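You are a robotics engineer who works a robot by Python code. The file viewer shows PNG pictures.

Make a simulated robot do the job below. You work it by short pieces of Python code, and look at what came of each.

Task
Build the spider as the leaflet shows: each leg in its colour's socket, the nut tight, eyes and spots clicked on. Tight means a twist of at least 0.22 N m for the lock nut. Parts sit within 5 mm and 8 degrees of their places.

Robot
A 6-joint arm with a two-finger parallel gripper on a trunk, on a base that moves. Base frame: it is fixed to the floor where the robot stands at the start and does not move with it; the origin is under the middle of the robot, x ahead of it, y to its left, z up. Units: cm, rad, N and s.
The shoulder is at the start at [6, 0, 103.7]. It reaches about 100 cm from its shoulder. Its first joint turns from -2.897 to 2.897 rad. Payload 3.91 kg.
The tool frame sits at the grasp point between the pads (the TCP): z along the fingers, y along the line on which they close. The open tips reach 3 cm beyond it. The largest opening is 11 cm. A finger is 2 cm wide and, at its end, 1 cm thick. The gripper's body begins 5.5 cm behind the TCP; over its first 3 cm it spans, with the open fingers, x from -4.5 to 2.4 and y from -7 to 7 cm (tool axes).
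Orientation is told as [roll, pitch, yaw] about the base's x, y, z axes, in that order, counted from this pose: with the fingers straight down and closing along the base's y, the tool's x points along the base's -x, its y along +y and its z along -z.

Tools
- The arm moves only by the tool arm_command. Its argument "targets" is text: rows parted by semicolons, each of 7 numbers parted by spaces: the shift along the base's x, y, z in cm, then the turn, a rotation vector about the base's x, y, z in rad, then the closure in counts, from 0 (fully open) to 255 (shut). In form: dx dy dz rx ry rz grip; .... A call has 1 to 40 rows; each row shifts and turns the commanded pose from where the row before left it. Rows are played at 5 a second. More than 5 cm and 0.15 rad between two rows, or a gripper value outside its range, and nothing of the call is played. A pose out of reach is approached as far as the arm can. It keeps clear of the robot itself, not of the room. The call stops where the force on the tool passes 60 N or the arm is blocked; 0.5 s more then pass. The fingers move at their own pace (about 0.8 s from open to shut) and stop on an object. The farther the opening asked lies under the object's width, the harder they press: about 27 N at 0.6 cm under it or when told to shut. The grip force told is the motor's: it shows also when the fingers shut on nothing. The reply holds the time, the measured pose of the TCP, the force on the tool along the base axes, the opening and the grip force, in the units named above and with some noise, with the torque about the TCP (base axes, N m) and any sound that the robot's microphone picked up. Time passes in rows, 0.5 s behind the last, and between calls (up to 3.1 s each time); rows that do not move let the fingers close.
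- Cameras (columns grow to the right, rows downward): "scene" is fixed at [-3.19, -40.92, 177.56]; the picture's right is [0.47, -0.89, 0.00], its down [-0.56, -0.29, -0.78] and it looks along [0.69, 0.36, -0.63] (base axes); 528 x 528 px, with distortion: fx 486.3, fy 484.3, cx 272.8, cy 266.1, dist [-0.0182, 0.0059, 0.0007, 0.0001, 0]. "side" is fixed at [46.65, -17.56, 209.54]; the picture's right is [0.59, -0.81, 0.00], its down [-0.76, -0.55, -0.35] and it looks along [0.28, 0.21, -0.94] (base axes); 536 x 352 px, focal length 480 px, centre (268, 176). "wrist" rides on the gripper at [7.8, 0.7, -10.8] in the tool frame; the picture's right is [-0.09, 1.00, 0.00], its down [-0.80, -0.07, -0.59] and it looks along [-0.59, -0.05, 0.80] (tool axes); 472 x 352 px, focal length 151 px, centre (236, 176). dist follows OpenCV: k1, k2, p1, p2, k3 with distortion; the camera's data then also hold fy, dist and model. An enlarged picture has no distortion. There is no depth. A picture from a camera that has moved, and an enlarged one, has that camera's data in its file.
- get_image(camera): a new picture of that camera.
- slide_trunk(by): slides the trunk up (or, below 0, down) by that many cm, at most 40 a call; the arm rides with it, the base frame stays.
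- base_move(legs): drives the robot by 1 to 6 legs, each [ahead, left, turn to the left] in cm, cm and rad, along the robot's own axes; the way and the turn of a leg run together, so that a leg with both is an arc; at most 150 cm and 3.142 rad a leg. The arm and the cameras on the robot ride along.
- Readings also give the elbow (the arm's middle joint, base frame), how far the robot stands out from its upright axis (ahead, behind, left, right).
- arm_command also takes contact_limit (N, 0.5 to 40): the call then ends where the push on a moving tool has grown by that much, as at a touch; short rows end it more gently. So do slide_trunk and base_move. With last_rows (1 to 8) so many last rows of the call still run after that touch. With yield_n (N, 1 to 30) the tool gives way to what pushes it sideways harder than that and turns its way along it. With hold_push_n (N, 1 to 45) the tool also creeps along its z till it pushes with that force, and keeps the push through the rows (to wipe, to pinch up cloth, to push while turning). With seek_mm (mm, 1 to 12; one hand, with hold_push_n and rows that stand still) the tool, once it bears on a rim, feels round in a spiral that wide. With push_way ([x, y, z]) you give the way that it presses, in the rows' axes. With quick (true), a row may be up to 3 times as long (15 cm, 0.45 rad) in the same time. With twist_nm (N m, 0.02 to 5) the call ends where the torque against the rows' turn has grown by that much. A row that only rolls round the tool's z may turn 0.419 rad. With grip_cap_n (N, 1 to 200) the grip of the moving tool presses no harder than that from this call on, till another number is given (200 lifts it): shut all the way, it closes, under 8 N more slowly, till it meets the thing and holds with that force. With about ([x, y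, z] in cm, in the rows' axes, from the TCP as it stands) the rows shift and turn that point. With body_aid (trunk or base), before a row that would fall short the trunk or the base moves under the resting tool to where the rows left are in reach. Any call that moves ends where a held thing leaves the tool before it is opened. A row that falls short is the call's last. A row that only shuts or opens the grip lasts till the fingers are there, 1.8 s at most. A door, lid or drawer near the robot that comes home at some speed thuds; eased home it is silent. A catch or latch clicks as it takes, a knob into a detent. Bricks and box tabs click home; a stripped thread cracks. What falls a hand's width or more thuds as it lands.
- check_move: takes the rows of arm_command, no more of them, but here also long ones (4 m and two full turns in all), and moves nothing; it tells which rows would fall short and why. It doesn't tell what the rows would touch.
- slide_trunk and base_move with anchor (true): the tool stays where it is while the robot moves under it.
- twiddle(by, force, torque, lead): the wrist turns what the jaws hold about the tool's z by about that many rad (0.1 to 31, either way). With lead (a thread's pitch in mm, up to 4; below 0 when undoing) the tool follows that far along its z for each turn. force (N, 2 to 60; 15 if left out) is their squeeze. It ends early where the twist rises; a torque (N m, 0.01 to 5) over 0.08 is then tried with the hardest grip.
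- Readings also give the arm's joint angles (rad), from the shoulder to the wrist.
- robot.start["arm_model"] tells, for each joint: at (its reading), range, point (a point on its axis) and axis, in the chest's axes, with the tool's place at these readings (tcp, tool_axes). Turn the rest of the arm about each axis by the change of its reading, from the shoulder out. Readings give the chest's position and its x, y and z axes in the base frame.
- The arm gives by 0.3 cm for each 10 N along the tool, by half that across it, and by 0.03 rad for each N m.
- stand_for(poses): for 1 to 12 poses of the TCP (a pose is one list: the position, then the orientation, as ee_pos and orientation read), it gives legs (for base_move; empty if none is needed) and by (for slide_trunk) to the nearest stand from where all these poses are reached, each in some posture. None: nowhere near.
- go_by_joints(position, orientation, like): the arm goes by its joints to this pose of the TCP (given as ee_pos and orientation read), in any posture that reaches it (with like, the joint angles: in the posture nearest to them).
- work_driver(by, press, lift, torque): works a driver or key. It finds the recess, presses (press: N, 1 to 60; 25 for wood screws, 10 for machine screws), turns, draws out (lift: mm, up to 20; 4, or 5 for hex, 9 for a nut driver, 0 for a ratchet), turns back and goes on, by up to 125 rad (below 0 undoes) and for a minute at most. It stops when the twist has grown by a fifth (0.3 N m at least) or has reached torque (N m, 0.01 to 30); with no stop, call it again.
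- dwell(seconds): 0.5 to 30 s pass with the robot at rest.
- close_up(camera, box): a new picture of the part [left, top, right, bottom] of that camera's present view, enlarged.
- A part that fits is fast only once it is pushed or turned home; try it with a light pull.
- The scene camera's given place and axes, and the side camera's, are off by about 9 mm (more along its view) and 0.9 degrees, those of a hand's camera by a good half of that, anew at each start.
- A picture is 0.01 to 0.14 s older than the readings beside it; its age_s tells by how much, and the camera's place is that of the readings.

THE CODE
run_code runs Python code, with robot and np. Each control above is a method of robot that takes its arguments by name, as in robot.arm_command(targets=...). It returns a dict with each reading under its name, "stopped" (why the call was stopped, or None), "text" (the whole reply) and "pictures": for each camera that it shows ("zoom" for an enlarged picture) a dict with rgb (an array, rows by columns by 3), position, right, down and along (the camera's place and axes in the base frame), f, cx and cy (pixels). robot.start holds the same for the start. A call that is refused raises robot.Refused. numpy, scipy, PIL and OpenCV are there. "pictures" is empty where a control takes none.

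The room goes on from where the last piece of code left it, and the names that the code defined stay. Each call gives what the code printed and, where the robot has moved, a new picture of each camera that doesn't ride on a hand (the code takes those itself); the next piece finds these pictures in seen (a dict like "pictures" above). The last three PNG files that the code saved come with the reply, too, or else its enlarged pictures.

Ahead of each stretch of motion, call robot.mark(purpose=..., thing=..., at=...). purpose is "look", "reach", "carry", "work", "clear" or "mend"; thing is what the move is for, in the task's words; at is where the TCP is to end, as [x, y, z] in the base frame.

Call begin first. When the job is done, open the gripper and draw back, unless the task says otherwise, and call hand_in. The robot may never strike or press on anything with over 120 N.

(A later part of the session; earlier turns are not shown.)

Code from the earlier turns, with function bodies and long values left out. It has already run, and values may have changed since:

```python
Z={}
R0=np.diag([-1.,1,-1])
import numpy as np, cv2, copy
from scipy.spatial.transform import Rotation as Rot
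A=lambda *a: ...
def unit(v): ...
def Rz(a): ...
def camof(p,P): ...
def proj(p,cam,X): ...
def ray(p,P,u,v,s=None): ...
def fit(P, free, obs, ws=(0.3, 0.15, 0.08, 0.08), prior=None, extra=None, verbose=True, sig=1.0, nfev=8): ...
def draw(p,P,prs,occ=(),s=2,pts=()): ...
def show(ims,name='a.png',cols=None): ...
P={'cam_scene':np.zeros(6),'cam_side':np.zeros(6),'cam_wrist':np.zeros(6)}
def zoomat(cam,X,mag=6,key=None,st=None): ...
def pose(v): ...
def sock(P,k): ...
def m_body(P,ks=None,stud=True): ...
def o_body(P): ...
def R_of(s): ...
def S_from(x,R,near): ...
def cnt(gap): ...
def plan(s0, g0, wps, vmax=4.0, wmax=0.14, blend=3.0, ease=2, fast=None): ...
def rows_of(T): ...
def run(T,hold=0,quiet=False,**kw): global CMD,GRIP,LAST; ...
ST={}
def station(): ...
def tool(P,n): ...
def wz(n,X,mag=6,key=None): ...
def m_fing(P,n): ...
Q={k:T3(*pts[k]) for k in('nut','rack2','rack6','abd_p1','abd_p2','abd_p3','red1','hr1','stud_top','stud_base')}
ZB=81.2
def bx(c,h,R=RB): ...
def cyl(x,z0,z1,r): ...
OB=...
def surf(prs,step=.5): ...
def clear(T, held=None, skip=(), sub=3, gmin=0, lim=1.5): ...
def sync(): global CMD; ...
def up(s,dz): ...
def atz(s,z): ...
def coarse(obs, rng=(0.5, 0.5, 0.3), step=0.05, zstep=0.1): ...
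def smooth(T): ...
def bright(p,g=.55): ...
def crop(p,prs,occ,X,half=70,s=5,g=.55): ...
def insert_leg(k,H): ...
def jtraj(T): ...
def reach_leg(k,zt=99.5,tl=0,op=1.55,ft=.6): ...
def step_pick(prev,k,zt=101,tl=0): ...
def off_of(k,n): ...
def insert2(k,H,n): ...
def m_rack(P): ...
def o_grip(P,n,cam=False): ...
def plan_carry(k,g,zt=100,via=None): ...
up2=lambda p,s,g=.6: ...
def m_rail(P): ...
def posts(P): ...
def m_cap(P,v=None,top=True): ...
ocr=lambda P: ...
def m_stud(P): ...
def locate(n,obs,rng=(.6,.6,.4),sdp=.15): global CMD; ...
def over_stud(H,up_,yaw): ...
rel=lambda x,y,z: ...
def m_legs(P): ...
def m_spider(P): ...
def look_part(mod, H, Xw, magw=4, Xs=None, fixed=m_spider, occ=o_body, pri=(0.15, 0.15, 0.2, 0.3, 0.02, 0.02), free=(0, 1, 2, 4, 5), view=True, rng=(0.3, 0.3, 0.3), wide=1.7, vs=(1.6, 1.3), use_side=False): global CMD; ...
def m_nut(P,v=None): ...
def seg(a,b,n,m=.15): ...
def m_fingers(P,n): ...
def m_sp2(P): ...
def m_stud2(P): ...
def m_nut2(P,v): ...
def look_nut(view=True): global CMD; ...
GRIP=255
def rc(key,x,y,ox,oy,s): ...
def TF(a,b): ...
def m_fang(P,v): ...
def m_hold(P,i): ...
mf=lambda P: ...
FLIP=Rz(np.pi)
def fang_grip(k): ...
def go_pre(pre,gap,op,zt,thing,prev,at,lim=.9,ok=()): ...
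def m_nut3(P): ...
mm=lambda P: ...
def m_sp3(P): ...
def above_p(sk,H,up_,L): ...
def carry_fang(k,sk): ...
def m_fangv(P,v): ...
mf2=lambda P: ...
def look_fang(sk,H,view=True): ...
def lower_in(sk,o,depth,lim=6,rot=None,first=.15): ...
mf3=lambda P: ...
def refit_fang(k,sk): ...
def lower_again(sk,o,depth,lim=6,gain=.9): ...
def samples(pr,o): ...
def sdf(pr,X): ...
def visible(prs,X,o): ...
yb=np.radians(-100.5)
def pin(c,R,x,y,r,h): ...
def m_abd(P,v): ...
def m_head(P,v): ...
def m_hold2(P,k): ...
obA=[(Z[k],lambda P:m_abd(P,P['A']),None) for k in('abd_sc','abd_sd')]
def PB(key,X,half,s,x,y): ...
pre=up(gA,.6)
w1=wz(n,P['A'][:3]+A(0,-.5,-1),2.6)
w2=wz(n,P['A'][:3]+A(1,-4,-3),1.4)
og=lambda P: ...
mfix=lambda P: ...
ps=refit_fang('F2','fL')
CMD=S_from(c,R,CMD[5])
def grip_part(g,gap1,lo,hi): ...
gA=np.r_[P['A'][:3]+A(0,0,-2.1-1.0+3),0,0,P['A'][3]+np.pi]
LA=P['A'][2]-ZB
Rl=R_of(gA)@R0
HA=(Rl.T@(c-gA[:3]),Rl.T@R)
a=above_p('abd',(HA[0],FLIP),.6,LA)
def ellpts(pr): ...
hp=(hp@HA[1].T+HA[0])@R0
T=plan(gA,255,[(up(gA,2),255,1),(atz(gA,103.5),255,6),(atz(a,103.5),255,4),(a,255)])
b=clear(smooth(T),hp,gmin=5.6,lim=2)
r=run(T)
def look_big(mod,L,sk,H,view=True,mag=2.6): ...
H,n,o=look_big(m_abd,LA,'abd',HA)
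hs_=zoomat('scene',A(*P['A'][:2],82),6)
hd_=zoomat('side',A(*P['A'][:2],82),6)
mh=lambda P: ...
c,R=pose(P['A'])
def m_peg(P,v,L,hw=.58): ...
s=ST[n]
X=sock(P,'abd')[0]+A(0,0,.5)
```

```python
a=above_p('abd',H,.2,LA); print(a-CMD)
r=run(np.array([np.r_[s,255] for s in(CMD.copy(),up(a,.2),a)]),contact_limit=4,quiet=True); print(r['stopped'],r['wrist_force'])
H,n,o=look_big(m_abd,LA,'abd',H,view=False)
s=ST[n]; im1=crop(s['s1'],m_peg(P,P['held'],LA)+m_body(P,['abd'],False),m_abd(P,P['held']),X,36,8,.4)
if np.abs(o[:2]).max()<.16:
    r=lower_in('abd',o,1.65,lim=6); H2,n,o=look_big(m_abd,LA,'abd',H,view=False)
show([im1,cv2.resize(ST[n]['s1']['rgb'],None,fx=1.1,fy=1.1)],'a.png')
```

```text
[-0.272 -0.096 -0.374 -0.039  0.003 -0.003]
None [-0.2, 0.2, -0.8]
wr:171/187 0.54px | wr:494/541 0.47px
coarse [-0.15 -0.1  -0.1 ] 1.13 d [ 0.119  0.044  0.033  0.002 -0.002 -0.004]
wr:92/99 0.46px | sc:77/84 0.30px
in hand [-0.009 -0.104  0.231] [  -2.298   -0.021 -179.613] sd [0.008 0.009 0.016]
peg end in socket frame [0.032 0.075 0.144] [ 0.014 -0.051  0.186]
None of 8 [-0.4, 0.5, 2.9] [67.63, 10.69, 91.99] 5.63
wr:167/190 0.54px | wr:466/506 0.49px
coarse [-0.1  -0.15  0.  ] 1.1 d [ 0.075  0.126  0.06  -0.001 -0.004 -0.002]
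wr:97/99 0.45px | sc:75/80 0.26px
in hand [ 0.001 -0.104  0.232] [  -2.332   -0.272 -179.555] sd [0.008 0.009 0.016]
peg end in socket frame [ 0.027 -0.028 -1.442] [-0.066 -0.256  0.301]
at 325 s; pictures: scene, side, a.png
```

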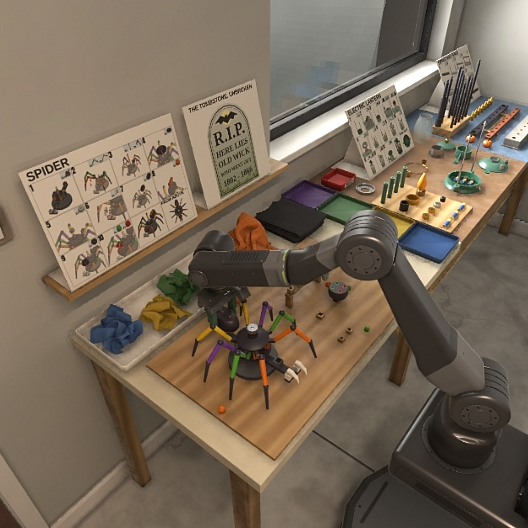

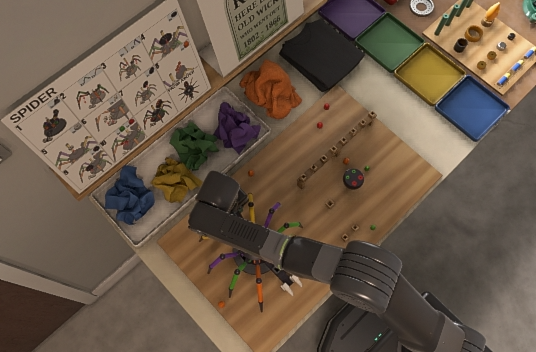

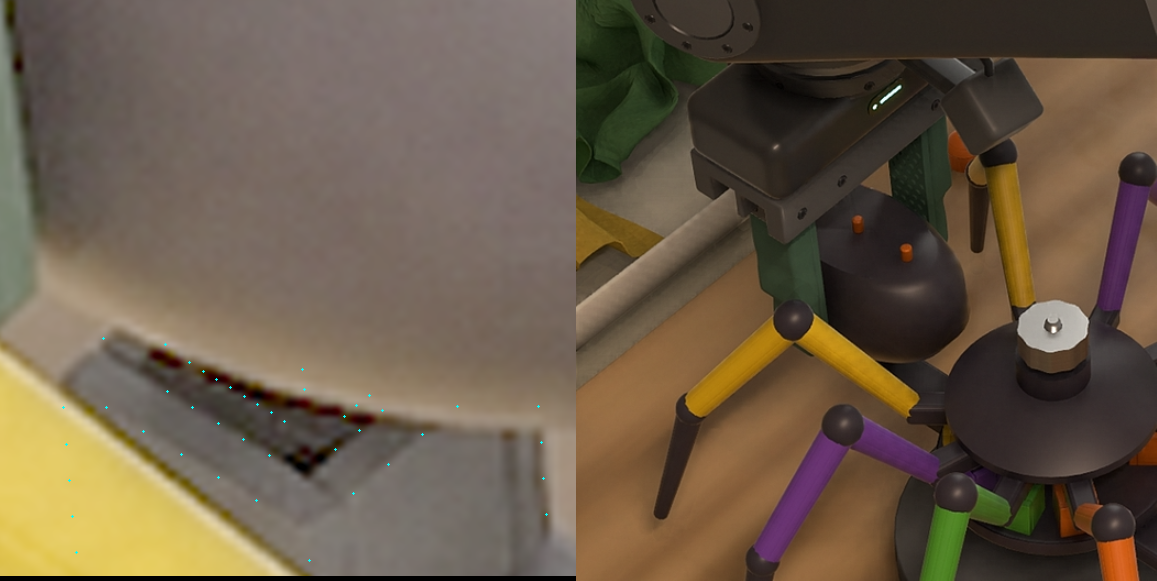

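```python
P['A_old']=P['A'].copy(); P['A']=P['held'].copy(); OB['A']=[p for p in m_abd(P,P['A']) if p[0] in('ell','cone')]
P['sp_o']=A(.8,.6,.73,1.0,.5,1.3,.3,1.42); P['sp_r']=P['sp_o'].copy(); P['sp_g']=A(.65,.6,.6,.95,.42,1.25,.25,1.35)
def m_spot(P,v,t,base=True):
    c,R=pose(v); z=R[:,2]; s=P['sp_'+t]
    return [('cone',c,c+z*s[1],s[0],s[0],5),('cone',c+z*s[1],c+z*s[3],s[0],s[2],3),('cone',c+z*s[3],c+z*s[7],s[2],s[6],3),('circ',c+z*s[7],z,s[6],14),('circ',c+z*s[1],z,s[0],24),('circ',c+z*s[3],z,s[2]+.005,24)][:5 if not base else 6]+[('circ',c,z,s[0],28)]
def m_spot(P,v,t):
    c,R=pose(v); z=R[:,2]; s=P['sp_'+t]
    return [('cone',c,c+z*s[1],s[0],s[0],5),('ell',c+z*s[1],R,A(s[0],s[0],s[2]),s[4]-s[1],0),('dome',c+z*s[1],R,A(s[0],s[0],s[2]),s[4]-s[1],36),('circ',c+z*s[4],z,s[3],14),('circ',c,z,s[0],28)]
_samples1=samples
def samples(pr,o):
    if pr[0]!='dome': return _samples1(pr,o)
    X,T=_samples1(('ell',*pr[1:]),o); h=(X-pr[1])@pr[2][:,2]; X=np.where(h[:,None]<0.02,pr[1]-pr[2][:,2]*.3,X); return X,T
P['sp_o']=A(.8,.65,.85,.3,1.42); P['sp_r']=P['sp_o'].copy(); P['sp_g']=A(.65,.65,.75,.25,1.35)
SP={'spot1':'o','spot2':'o','spot3':'o','red1':'r','red2':'r','grn1':'g','grn2':'g'}; spobs={}
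for k,t in SP.items():
    P[k]=A(*Q[k][:2],ZB,0,0,0); key='red' if t=='r' else k
    spobs[k]=[(Z[key+'_'+c],(lambda P,k=k,t=t:m_spot(P,P[k],t)),lambda P:m_head(P,P['Hd'])+m_legs(P)+m_rack(P)) for c in('sc','sd')]
    sh,q=coarse(spobs[k],(.3,.3,0)); P[k][:3]+=sh
for t in'org':
    ks=[k for k in SP if SP[k]==t]; fit(P,[(k,[0,1]) for k in ks]+['sp_'+t],sum([spobs[k] for k in ks],[]),ws=(.15,.1,.06),prior={'sp_'+t:(P['sp_'+t].copy(),.15)}); print(t,P['sp_'+t],[P[k][:2] for k in ks])
for k in SP: OB[k]=[cyl(P[k],ZB,ZB+1.45,P['sp_'+SP[k]][0])]
show([crop(Z[z],m_spot(P,P[k],SP[k]),[],P[k][:3]+A(0,0,.7),26,7,.8) for z,k in[('spot2_sc','spot2'),('spot1_sc','spot1'),('red_sc','red1'),('grn2_sc','grn2')]],'a.png')
```

```text
sc:46/57 0.76px | si:53/58 0.47px | sc:40/43 0.29px | si:57/57 0.40px | sc:44/46 0.49px | si:57/58 0.50px
o [0.835 0.542 0.893 0.305 1.49 ] [array([49.59 ,  0.209]), array([83.378, 15.714]), array([102.425,  -4.365])]
sc:57/57 0.41px | si:57/57 0.19px | sc:57/57 0.45px | si:57/57 0.17px
r [0.887 0.607 0.949 0.319 1.566] [array([107.579,   8.166]), array([113.992,   9.921])]
sc:42/42 0.42px | si:57/57 0.18px | sc:57/58 0.28px | si:57/58 0.28px
g [0.668 0.616 0.737 0.268 1.373] [array([103.896, -10.466]), array([ 90.002, -20.955])]
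at 325 s; pictures: a.png
```

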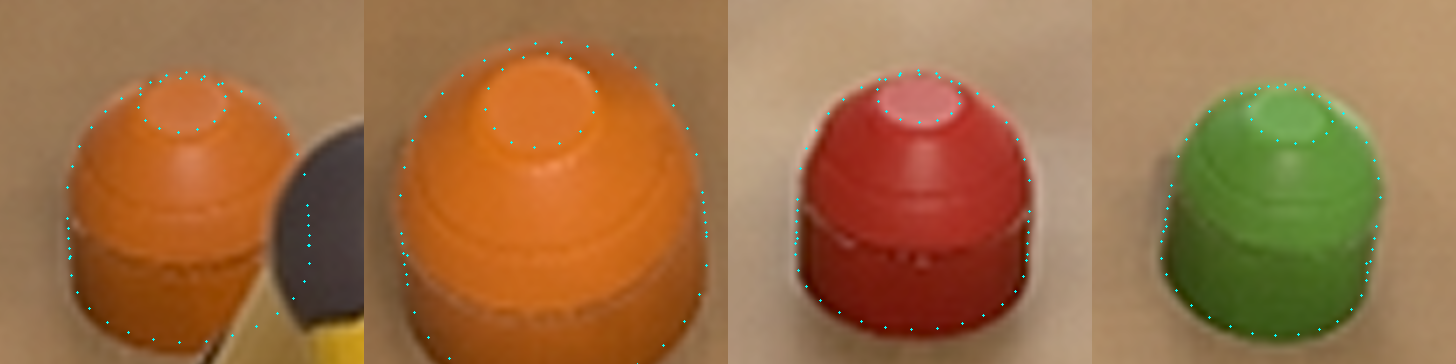

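```python
SPN={'o':'orange spot','r':'red eye','g':'green eye'}
def spot_grip(k,yaw,off=0): return np.r_[P[k][:3]+A(0,0,.12+3)+Rz(yaw)@A(off+.04,0,0),0,0,yaw]
def go_pre(pre,gap,op,zt,thing,prev,at,lim=.9,ok=(),zh=None,lift_gap=None):
    T0=np.array([np.r_[CMD,GRIP],np.r_[CMD,cnt(op)]]); h=atz(pre,zh or zt-1.5)
    T=plan(CMD,cnt(op),[(atz(CMD,zt),cnt(op+.05),2.5),(h,cnt(gap),5),(pre,cnt(gap))],wmax=.147); b=clear(smooth(T))
    assert all(v[0]>lim for k,v in b.items() if k[1] not in ok), b
    assert 'every row' in robot.check_move(targets='; '.join(rows_of(T)))['text']
    robot.mark(purpose='clear',thing=prev,at=list(atz(CMD,zt)[:3]))
    r=run(T0,quiet=True); print('open',r['finger_gap'])
    robot.mark(purpose='reach',thing=thing,at=list(at[:3]))
    r=run(T,quiet=True); print(r['stopped'],r['ee_pos'],r['wrist_force']); assert not r['stopped']
def look_spot_pick(k,pre,more=None,view=True):
    global CMD
    t=SP[k]; n=sync(); w1=wz(n,P[k][:3]+A(0,0,.8),6); w2=wz(n,P[k][:3]+A(0,0,3),1.2); s1=zoomat('scene',P[k][:3]+A(0,0,2),6)
    ms=lambda P:m_spot(P,P[k],t); og=lambda P:o_grip(P,n)+posts(P)+o_body(P); mfx=more or (lambda P:m_rack(P)+m_rail(P)+m_legs(P))
    locate(n,[(w1,ms,og),(w2,mfx,og)]); dk='d_%d'%n
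    fit(P,[dk],[(w1,ms,og),(w2,mfx,og),(s1,lambda P:m_fing(P,n),lambda P:o_grip(P,n)+m_legs(P)+m_rack(P))],ws=(.1,.06),prior={dk:(np.zeros(6),[.15,.15,.15,.003,.003,.003])})
    c,R=tool(P,n); CMD=S_from(c,R,CMD[5]); print('off',CMD-pre)
    if view: show([draw(w1,P,ms(P)+m_fing(P,n),og(P),1.3),draw(s1,P,ms(P)+m_fing(P,n),o_grip(P,n,True),1.0)],'b.png')
    return n
def refit_abd(spots=()):
    ps=[zoomat(cam,P['A'][:3]-A(0,0,1.5),6) for cam in('scene','side')]; nn=len(ST)-1
    fit(P,['A'],[(p,lambda P:m_abd(P,P['A']),lambda P:m_legs(P)+o_grip(P,nn,True)+[q for k in spots for q in m_spot(P,P[k],'o')]) for p in ps],ws=(.2,.1,.06),prior={'A':(P['A'].copy(),[.2,.2,.1,.03,.03,.03])})
    c,R=sock(P,'abd'); x,Rh=pose(P['A']); print('abdomen peg end',R.T@(x-Rh[:,2]*LA-c),np.degrees(Rot.from_matrix(R.T@Rh).as_euler('xyz')),P['A'][:3]); OB['A']=[p for p in m_abd(P,P['A']) if p[0] in('ell','cone')]; return ps
YW=np.radians(79.3)
g=spot_grip('spot2',YW); pre=up(g,.8)
go_pre(pre,3.2,6.3,100.5,SPN['o'],'abdomen',g,ok=('A','spot2','board','y1','y2'))
n=look_spot_pick('spot2',pre); ps=refit_abd()
show([draw(p,P,m_abd(P,P['A']),m_legs(P),1.2) for p in ps],'a.png')
```

```text
rows 13 near: {('hand', 'y2'): (0.92, np.float64(1.3)), ('hand', 'y1'): (0.81, np.float64(0.3)), ('hand', 'A'): (0.32, np.float64(1.3)), ('hand', 'spot2'): (0.77, np.float64(11.0)), ('hand', 'board'): (1.05, np.float64(13.0))}
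open 6.34
None [83.42, 15.62, 84.81] [-0.9, 0.3, 0.6]
wr:15/58 0.91px | wr:57/62 0.29px
coarse [-0.4   0.05 -0.4 ] 1.01 d [ 0.378 -0.121  0.445  0.001 -0.002  0.001]
wr:14/58 1.49px | wr:56/62 0.27px | sc:13/26 0.68px
off [ 0.344 -0.369  0.461 -0.003  0.002  0.002]
sc:115/125 0.25px | si:141/142 0.27px
abdomen peg end [ 0.022 -0.031 -1.467] [-0.415  0.033  0.107] [67.916 10.739 92.341]
at 329 s; pictures: scene, side, b.png, a.png
```

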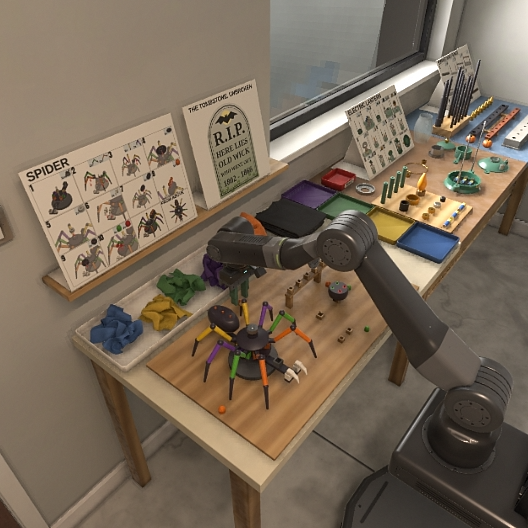

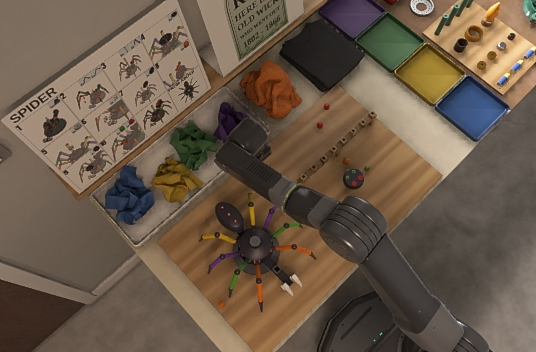

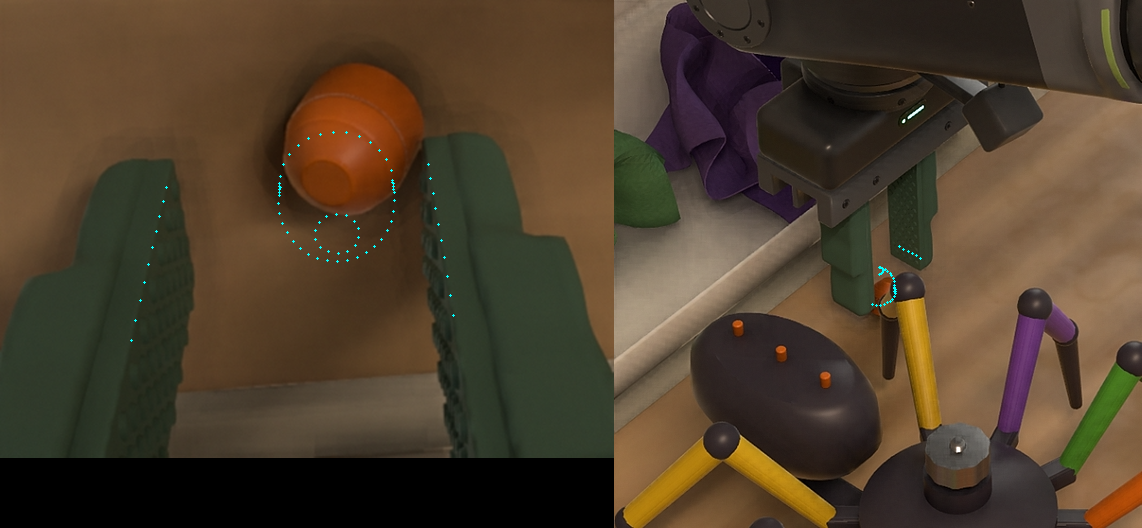

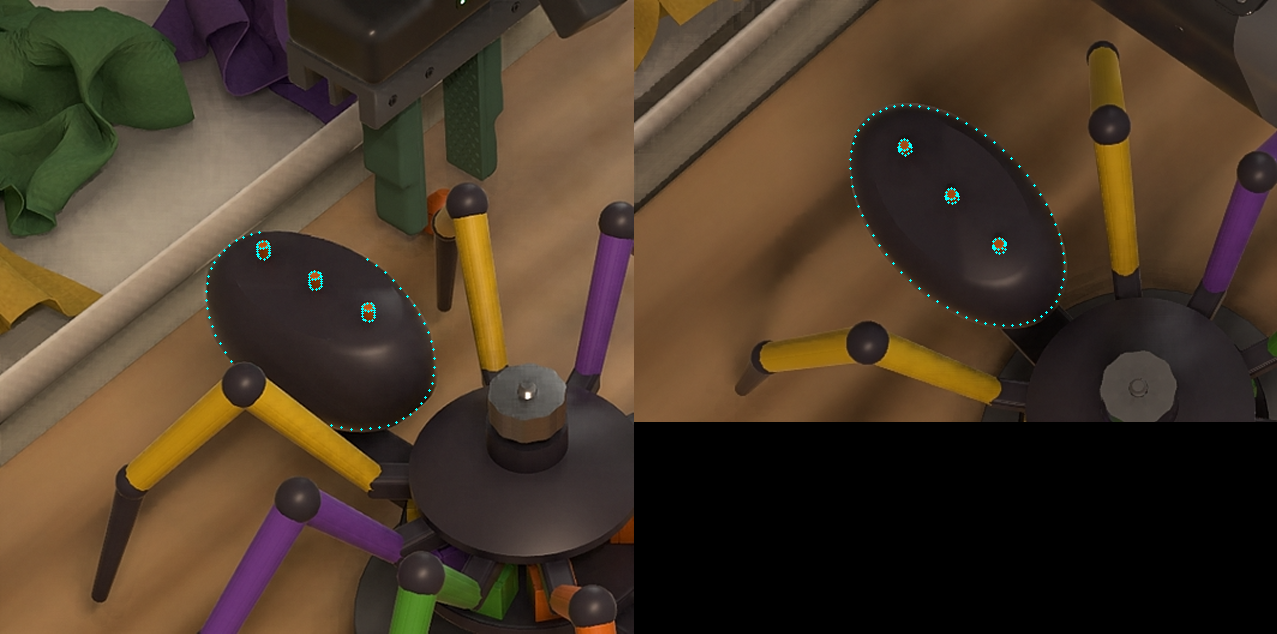

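```python
n=station(); w1=wz(n,P['spot2'][:3]+A(-.3,-.6,.8),6); w2=wz(n,P['spot2'][:3]+A(0,0,3),1.2); s1=zoomat('scene',P['spot2'][:3]+A(0,0,1),6)
og=lambda P:o_grip(P,n)+posts(P)+o_body(P); mfx=lambda P:m_rack(P)+m_rail(P)+m_legs(P)+m_abd(P,P['A'])+m_cap(P,top=False)
dk='d_%d'%n; P[dk]=A(0,.1,.05,0,0,0)
fit(P,[dk],[(w2,mfx,og),(s1,lambda P:m_fing(P,n),lambda P:o_grip(P,n)+m_legs(P))],ws=(.25,.15,.1,.06),prior={dk:(np.zeros(6),[.15,.15,.15,.003,.003,.003])})
c,R=tool(P,n); CMD=S_from(c,R,CMD[5]); print(P[dk],CMD,CMD-pre)
show([cv2.resize(w1['rgb'],None,fx=1.7,fy=1.7,interpolation=cv2.INTER_CUBIC),crop(s1,m_spot(P,P['spot2'],'o')+m_fing(P,n),[],P['spot2'][:3]+A(0,0,1),60,5,.8)],'a.png')
show(draw(w2,P,mfx(P)+m_spot(P,P['spot2'],'o'),og(P),2),'b.png')
```

```text
wr:61/61 0.35px | sc:26/26 0.39px
[ 0.179  0.025  0.01  -0.004  0.002 -0.004] [83.499 15.479 85.023  0.001  0.007  1.382] [ 0.114 -0.274 -0.053  0.001  0.007 -0.002]
at 329 s; pictures: a.png, b.png
```

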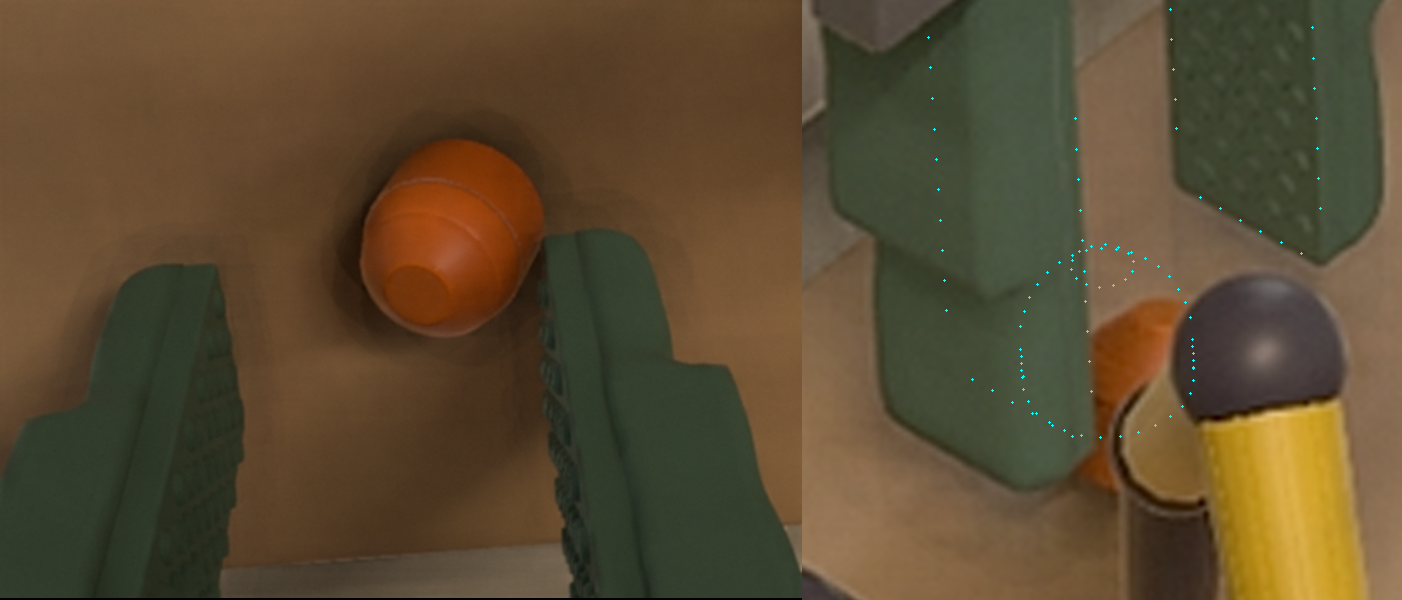

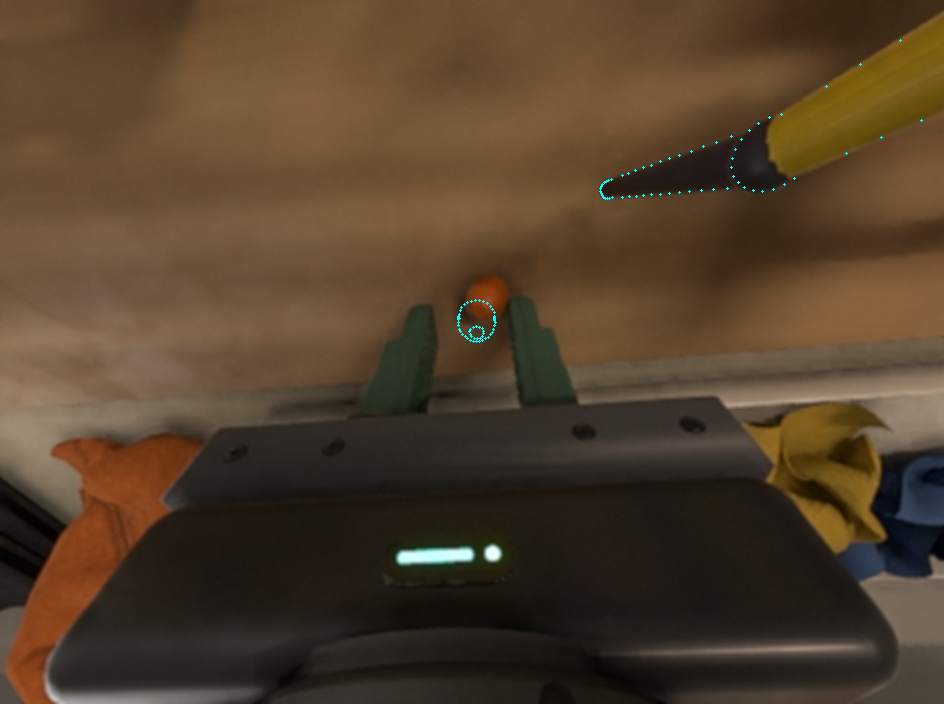

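```python
ims=[]
for m in sorted(ST):
    s=ST[m]
    for key in('s1','w1'):
        if key in s and m>=len(ST)-8:
            p=s[key]; uv=proj(p,camof(p,P),P['spot2'][:3]+A(0,0,.7))
            if 30<uv[0]<p['rgb'].shape[1]-30 and 30<uv[1]<p['rgb'].shape[0]-30 and len(ims)<5:
                ims.append(crop(p,m_spot(P,P['spot2'],'o'),[],P['spot2'][:3]+A(0,0,.7),30,5,.8)); print(m,key,s['r']['clock'])
show(ims,'a.png')
o,d=ray(w1,P,418,293,1.7); top=o+d*(ZB+1.65-o[2])/d[2]; o,d=ray(w1,P,470,205,1.7); base=o+d*(ZB+.38-o[2])/d[2]; ax=unit(top-base); print(top,base,np.degrees(np.arccos(ax[2])))
P['tilt']=np.r_[base,0,np.arctan2(ax[0],ax[2]),-np.arcsin(ax[1])]
ob=[(w1,lambda P:m_spot(P,P['tilt'],'o'),lambda P:o_grip(P,n)),(s1,lambda P:m_spot(P,P['tilt'],'o'),lambda P:o_grip(P,n)+m_legs(P))]
fit(P,[('tilt',[0,1,2,4,5])],ob,ws=(.2,.1,.06),prior={'tilt':(P['tilt'].copy(),[.3,.3,.2,.1,.2,.2])}); c,R=pose(P['tilt']); print(c,R[:,2],np.degrees(np.arccos(R[2,2])),'lowest rim',c[2]-.835*np.sqrt(1-R[2,2]**2))
ct,Rt=tool(P,n); print('in tool frame',Rt.T@(c-ct),Rt.T@R[:,2])
show([draw(w1,P,m_spot(P,P['tilt'],'o'),[],1.5),crop(s1,m_spot(P,P['tilt'],'o'),[],P['spot2'][:3]+A(0,0,1),50,5,.8)],'b.png')
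```

```text
56 s1 322.1
56 w1 322.1
57 s1 322.9
57 w1 322.9
58 s1 324.8
[82.951 14.68  82.806] [82.329 14.475 81.536] 27.263750288293387
wr:48/59 0.84px | sc:16/22 0.55px
[82.372 14.503 81.612] [0.42  0.118 0.9  ] 25.87575545910212 lowest rim 81.24742884385138
in tool frame [1.145 0.922 3.42 ] [-0.189 -0.39  -0.901]
at 329 s; pictures: a.png, b.png
```

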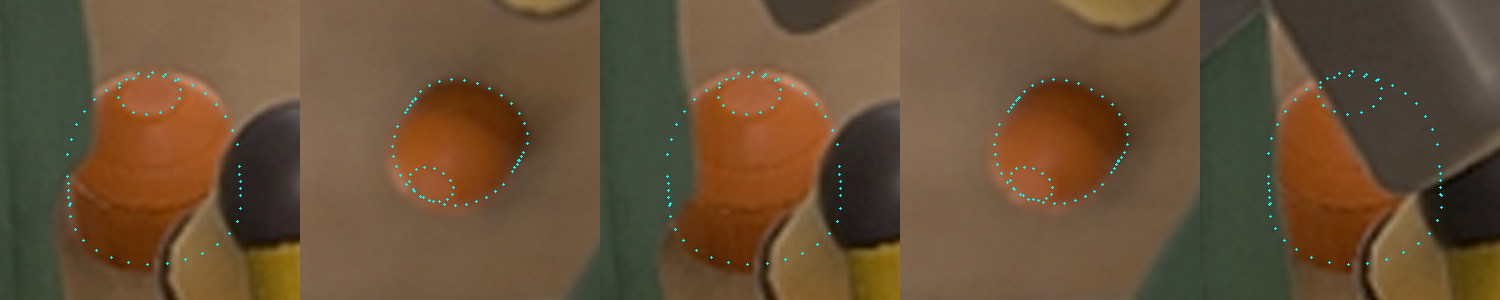

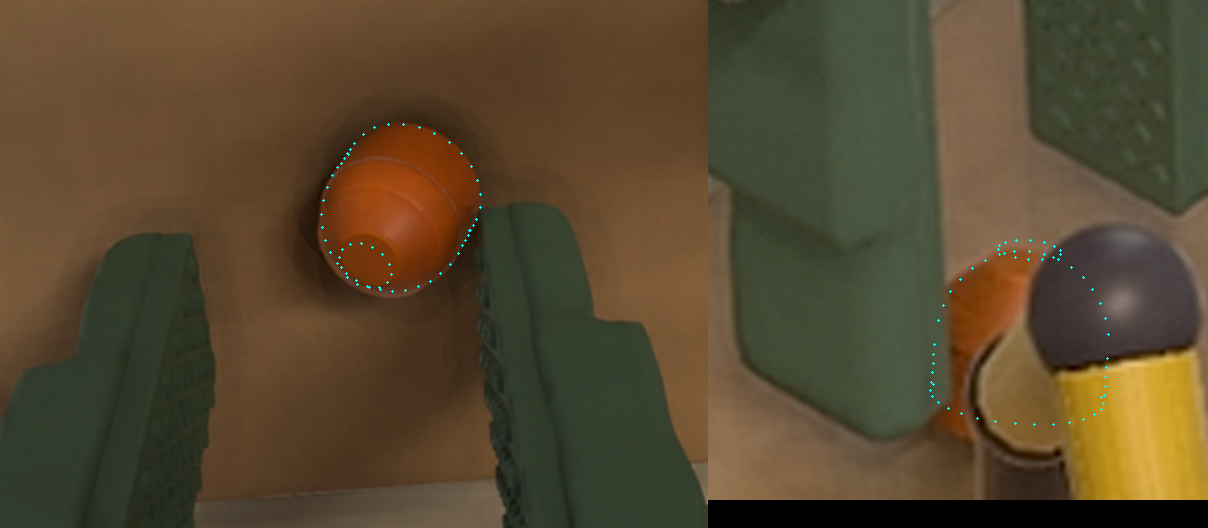

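```python
robot.mark(purpose='mend',thing='orange spot',at=list(CMD[:3]))
r=run(np.array([np.r_[CMD,GRIP],np.r_[CMD,cnt(4.6)]]),hold=3)
def refind(k,guess,rng=.8):
    global CMD
    t=SP[k]; n=station(); w1=wz(n,guess+A(0,0,.8),5); w2=wz(n,guess+A(0,0,3),1.2); s1=zoomat('scene',guess+A(0,0,1.5),6)
    og=lambda P:o_grip(P,n)+posts(P)+o_body(P); dk='d_%d'%n; P[dk]=A(0.1,.05,.03,0,0,0)
    fit(P,[dk],[(w2,mfx,og),(s1,lambda P:m_fing(P,n),lambda P:o_grip(P,n)+m_legs(P))],ws=(.25,.15,.1,.06),prior={dk:(np.zeros(6),[.15,.15,.15,.003,.003,.003])})
    c,R=tool(P,n); CMD=S_from(c,R,CMD[5]); P[k]=np.r_[guess,0,0,0]
    ob=[(w1,lambda P:m_spot(P,P[k],t),lambda P:o_grip(P,n)),(s1,lambda P:m_spot(P,P[k],t),lambda P:o_grip(P,n)+m_legs(P))]
    sh,q=coarse(ob,(rng,rng,0)); P[k][:3]+=sh; fit(P,[(k,[0,1])],ob,ws=(.1,.06)); print(P[k],CMD); OB[k]=[cyl(P[k],ZB,ZB+1.5,P['sp_'+t][0])]
    show([draw(w1,P,m_spot(P,P[k],t)+m_fing(P,n),o_grip(P,n),1.5),crop(s1,m_spot(P,P[k],t)+m_fing(P,n),o_grip(P,n),P[k][:3]+A(0,0,1),55,4.8,.8)],'a.png')
refind('spot2',A(82.3,14.5,ZB))
```

```text
{'stopped': None, 'clock': 330.6, 'ee_pos': [83.37, 15.58, 84.84], 'orientation': [-0.003, 0.005, 1.386], 'wrist_force': [-0.2, 0.2, -0.2], 'wrist_torque': [-0.01, -0.01, 0.02], 'finger_gap': 4.65, 'grasp_force': 0.1, 'joint angles': [-0.115, 1.009, 0.0, 0.84, -0.002, 1.293, 0.115]}
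['mean force: [0.11, -0.05, -0.03]', "joints allow a turn about the tool's z of: [2.793, -3.142]"]
rows 4 meas-aim [-0.129  0.101 -0.183 -0.004 -0.002  0.004]
wr:61/62 0.41px | sc:26/26 0.10px
wr:46/58 0.61px | sc:32/35 0.50px
[82.388 14.617 81.156  0.     0.     0.   ] [83.437 15.451 85.042 -0.     0.008  1.383]
at 331 s; pictures: scene, side, a.png
```

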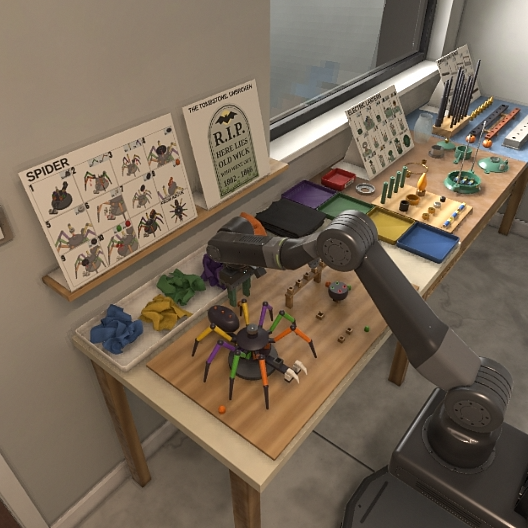

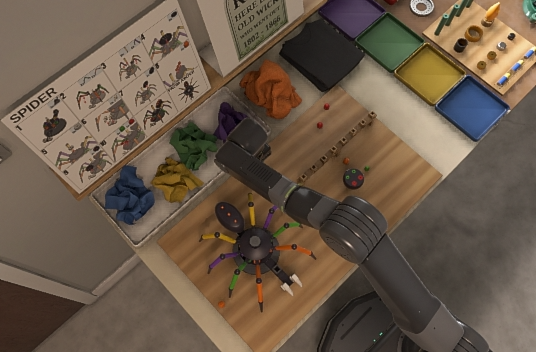

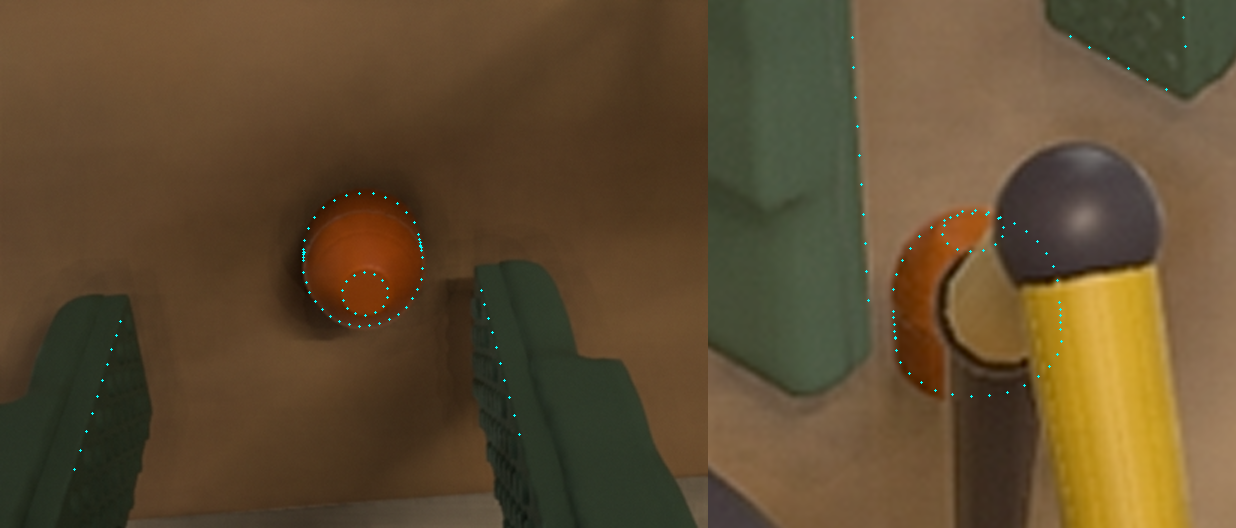

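```python
def plan2(s0,g0,wps,slow=4.0,**kw):
    # as plan, but the last `slow` cm come in slow rows
    end=wps[-1][0]; u=unit(wps[-2][0][:3]-end[:3]); L=min(slow,np.linalg.norm(wps[-2][0][:3]-end[:3])*.7); mid=end+np.r_[u*L,0,0,0]
    T=plan(s0,g0,wps[:-1]+[(mid,wps[-1][1])],ease=1,**kw); tail=[np.r_[end+np.r_[u*L*f,0,0,0],wps[-1][1]] for f in(.6,.3,.1,0)]
    first=T[0]+(T[1]-T[0])*.4
    return np.r_[T[:1],[first],T[1:],tail]
def pin_pose(host,i):
    c,R=pose(P[host])
    if host=='A': return c+R@A(i*P['as'][5],0,0),R
    s=P['hds']; x,y={'rL':(s[5],s[6]),'rR':(s[5],-s[6]),'gL':(s[7],s[8]),'gR':(s[7],-s[8])}[i]; return c+R@A(x,y,0),R
def carry_spot(k,g,host,i,yaw,zt=101,ok=()):
    t=SP[k]; D=2*P['sp_'+t][0]
    b=clear(np.array([np.r_[CMD,GRIP],np.r_[g,cnt(D+1.2)]])); assert all(v[0]>.5 for kk,v in b.items() if kk[1] not in(k,'board')),b
    r=run(np.array([np.r_[CMD,GRIP],np.r_[up(g,.35),GRIP],np.r_[g,cnt(D+1.2)]]),contact_limit=4,quiet=True); print(r['stopped'],r['wrist_force'],r['ee_pos']); assert not r['stopped']
    r=run(np.array([np.r_[CMD,GRIP],np.r_[g,255]]),hold=1,quiet=True); print('gap',r['finger_gap'],r['grasp_force'],r['wrist_force']); assert D-.35<r['finger_gap']<D+.1
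    Rl=R_of(g)@R0; H=(Rl.T@(P[k][:3]-g[:3]),np.eye(3)); c,R=pin_pose(host,i); a=np.r_[c+A(0,0,.55+.6)-Rz(yaw)@H[0],0,0,yaw]
    hp=(surf([cyl(A(0,0),0,1.5,D/2)])+H[0])@R0; del OB[k]
    T=plan2(g,255,[(atz(g,zt),255,5),(atz(a,zt),255,2.5),(a,255)],slow=2.5,wmax=.147); b=clear(smooth(T),hp,gmin=D)
    assert all(v[0]>.55 for kk,v in b.items() if kk[1] not in('board',)+tuple(ok)),b
    assert 'every row' in robot.check_move(targets='; '.join(rows_of(T)))['text']
    robot.mark(purpose='carry',thing=SPN[t],at=list(up(a,-1.15)[:3]))
    r=run(T,quiet=True); assert not r['stopped']; return H
ONS=[]
def m_fix(P): return m_sp3(P)+m_abd(P,P['A'])+(m_head(P,P['Hd']) if HEADON else [])+[q for k in ONS for q in m_spot(P,P[k],SP[k])]
HEADON=False
def look_spot(k,host,i,H,view=True):
    t=SP[k]; mod=lambda P,v:m_spot(P,v,t)
    H2,n=look_part(mod,H,A(-1,0,0),5,fixed=m_fix,pri=(.1,.05,.15,.3,.015,.015),view=view,rng=(.25,.25,.25),wide=1.6,vs=(1.6,1.3))
    c,R=pin_pose(host,i); x,Rh=pose(P['held']); o=x-c; print('spot base - pin foot',o,'tilt',np.degrees(np.arccos(min(1,Rh[:,2]@R[:,2]))).round(2)); return H2,n,o
robot.mark(purpose='reach',thing='orange spot',at=list(spot_grip('spot2',YW)[:3]))
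H=carry_spot('spot2',spot_grip('spot2',YW),'A',-1,YW); H,n,o=look_spot('spot2','A',-1,H)
```

```text
rows 1 near: {('hand', 'board'): (0.12, np.float64(1.0)), ('hand', 'spot2'): (0.6, np.float64(0.7))}
None [-1.2, -0.1, -0.6] [82.32, 14.81, 84.04]
gap 1.62 27.4 [0.8, -0.5, 1.2]
rows 16 near: {('hand', 'board'): (0.28, np.float64(0.3)), ('held', 'board'): (0.16, np.float64(0.3)), ('held', 'A'): (0.69, np.float64(16.0)), ('hand', 'A'): (0.81, np.float64(16.0))}
wr:43/46 0.62px | wr:538/557 0.36px
coarse [-0.1  -0.05 -0.2 ] 1.13 d [ 0.047  0.075  0.189 -0.    -0.002 -0.002]
wr:48/59 0.60px | sc:28/30 0.59px
in hand [-0.161  0.006 -3.   ] [ 0.51   0.261 -0.001] sd [0.008 0.014 0.025]
spot base - pin foot [-0.078  0.182  1.041] tilt 0.32
at 336 s; pictures: scene, side, a.png
```

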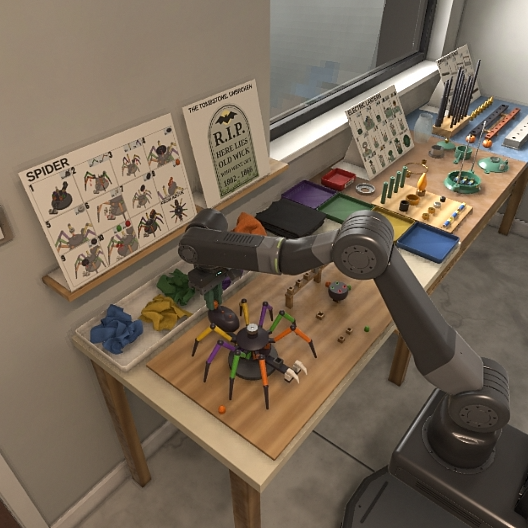

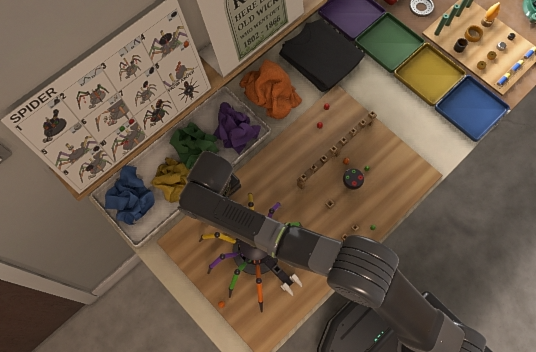

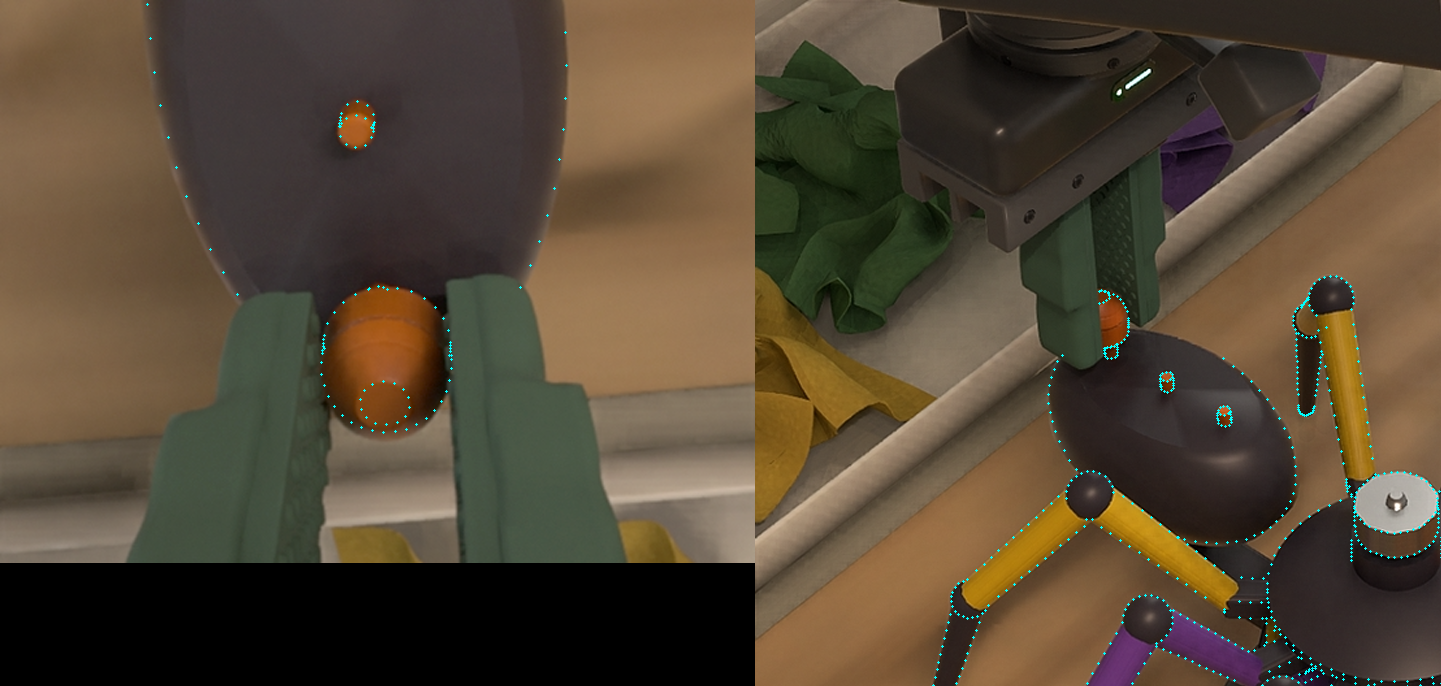

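```python
def over_pin(k,host,i,H,o,h=.72):
    a=CMD+A(-o[0],-o[1],h-o[2],0,0,0)
    r=run(np.array([np.r_[s,255] for s in(CMD.copy(),up(a,.15),a)]),contact_limit=3,quiet=True); print(r['stopped'],r['wrist_force'])
    return look_spot(k,host,i,H,view=False)
def press_on(o,lim,extra=.1,step=.12):
    a=CMD+A(-o[0],-o[1],-.02,0,0,0); D=o[2]-.02+extra; m=int(np.ceil(D/step)); S=[CMD.copy(),a]+[up(a,-D*j/m) for j in range(1,m+1)]
    r=run(np.array([np.r_[s,255] for s in S]),contact_limit=lim); return r
H,n,o=over_pin('spot2','A',-1,H,o)
if np.abs(o[:2]).max()<.13:
    r=press_on(o,5); H2,n,o=look_spot('spot2','A',-1,H)
```

```text
None [-0.8, -0.3, 0.6]
wr:43/49 0.57px | wr:547/575 0.36px
coarse [-0.2   0.05 -0.1 ] 1.13 d [ 0.16  -0.021  0.068 -0.002  0.    -0.002]
wr:48/59 0.28px | sc:28/30 0.71px
in hand [-0.177 -0.001 -2.978] [ 0.382  0.5   -0.002] sd [0.008 0.013 0.024]
spot base - pin foot [ 0.061 -0.016  0.829] tilt 0.38
{'stopped': "stopped in row 9: the force on the tool changed by as much as was asked; the commanded pose now lies on the row's line, as far along as the tool got", 'clock': 339.5, 'ee_pos': [68.39, 13.1, 95.36], 'orientation': [0.004, -0.003, 1.385], 'wrist_force': [-0.6, -0.5, -0.5], 'wrist_torque': [-0.03, 0.0, -0.01], 'finger_gap': 1.61, 'grasp_force': 27.0, 'joint angles': [-0.344, 0.84, 0.0, 0.86, 0.002, 1.435, 0.344]}
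["joints allow a turn about the tool's z of: [2.618, -3.316]", 'heard: snap', "stopped in row 9: the force on the tool changed by as much as was asked; the commanded pose now lies on the row's line, as far along as the tool got"]
rows 9 meas-aim [-0.025 -0.251  0.138  0.001  0.     0.001]
wr:41/57 0.94px | wr:521/564 0.44px
coarse [-0.   -0.05 -0.1 ] 1.22 d [-0.087  0.075  0.075 -0.001 -0.004 -0.002]
wr:41/57 0.85px | sc:28/30 0.55px
in hand [-0.189 -0.038 -2.924] [ 0.4    0.141 -0.003] sd [0.01  0.014 0.025]
spot base - pin foot [ 0.058 -0.07   0.128] tilt 0.18
at 340 s; pictures: scene, side, a.png
```

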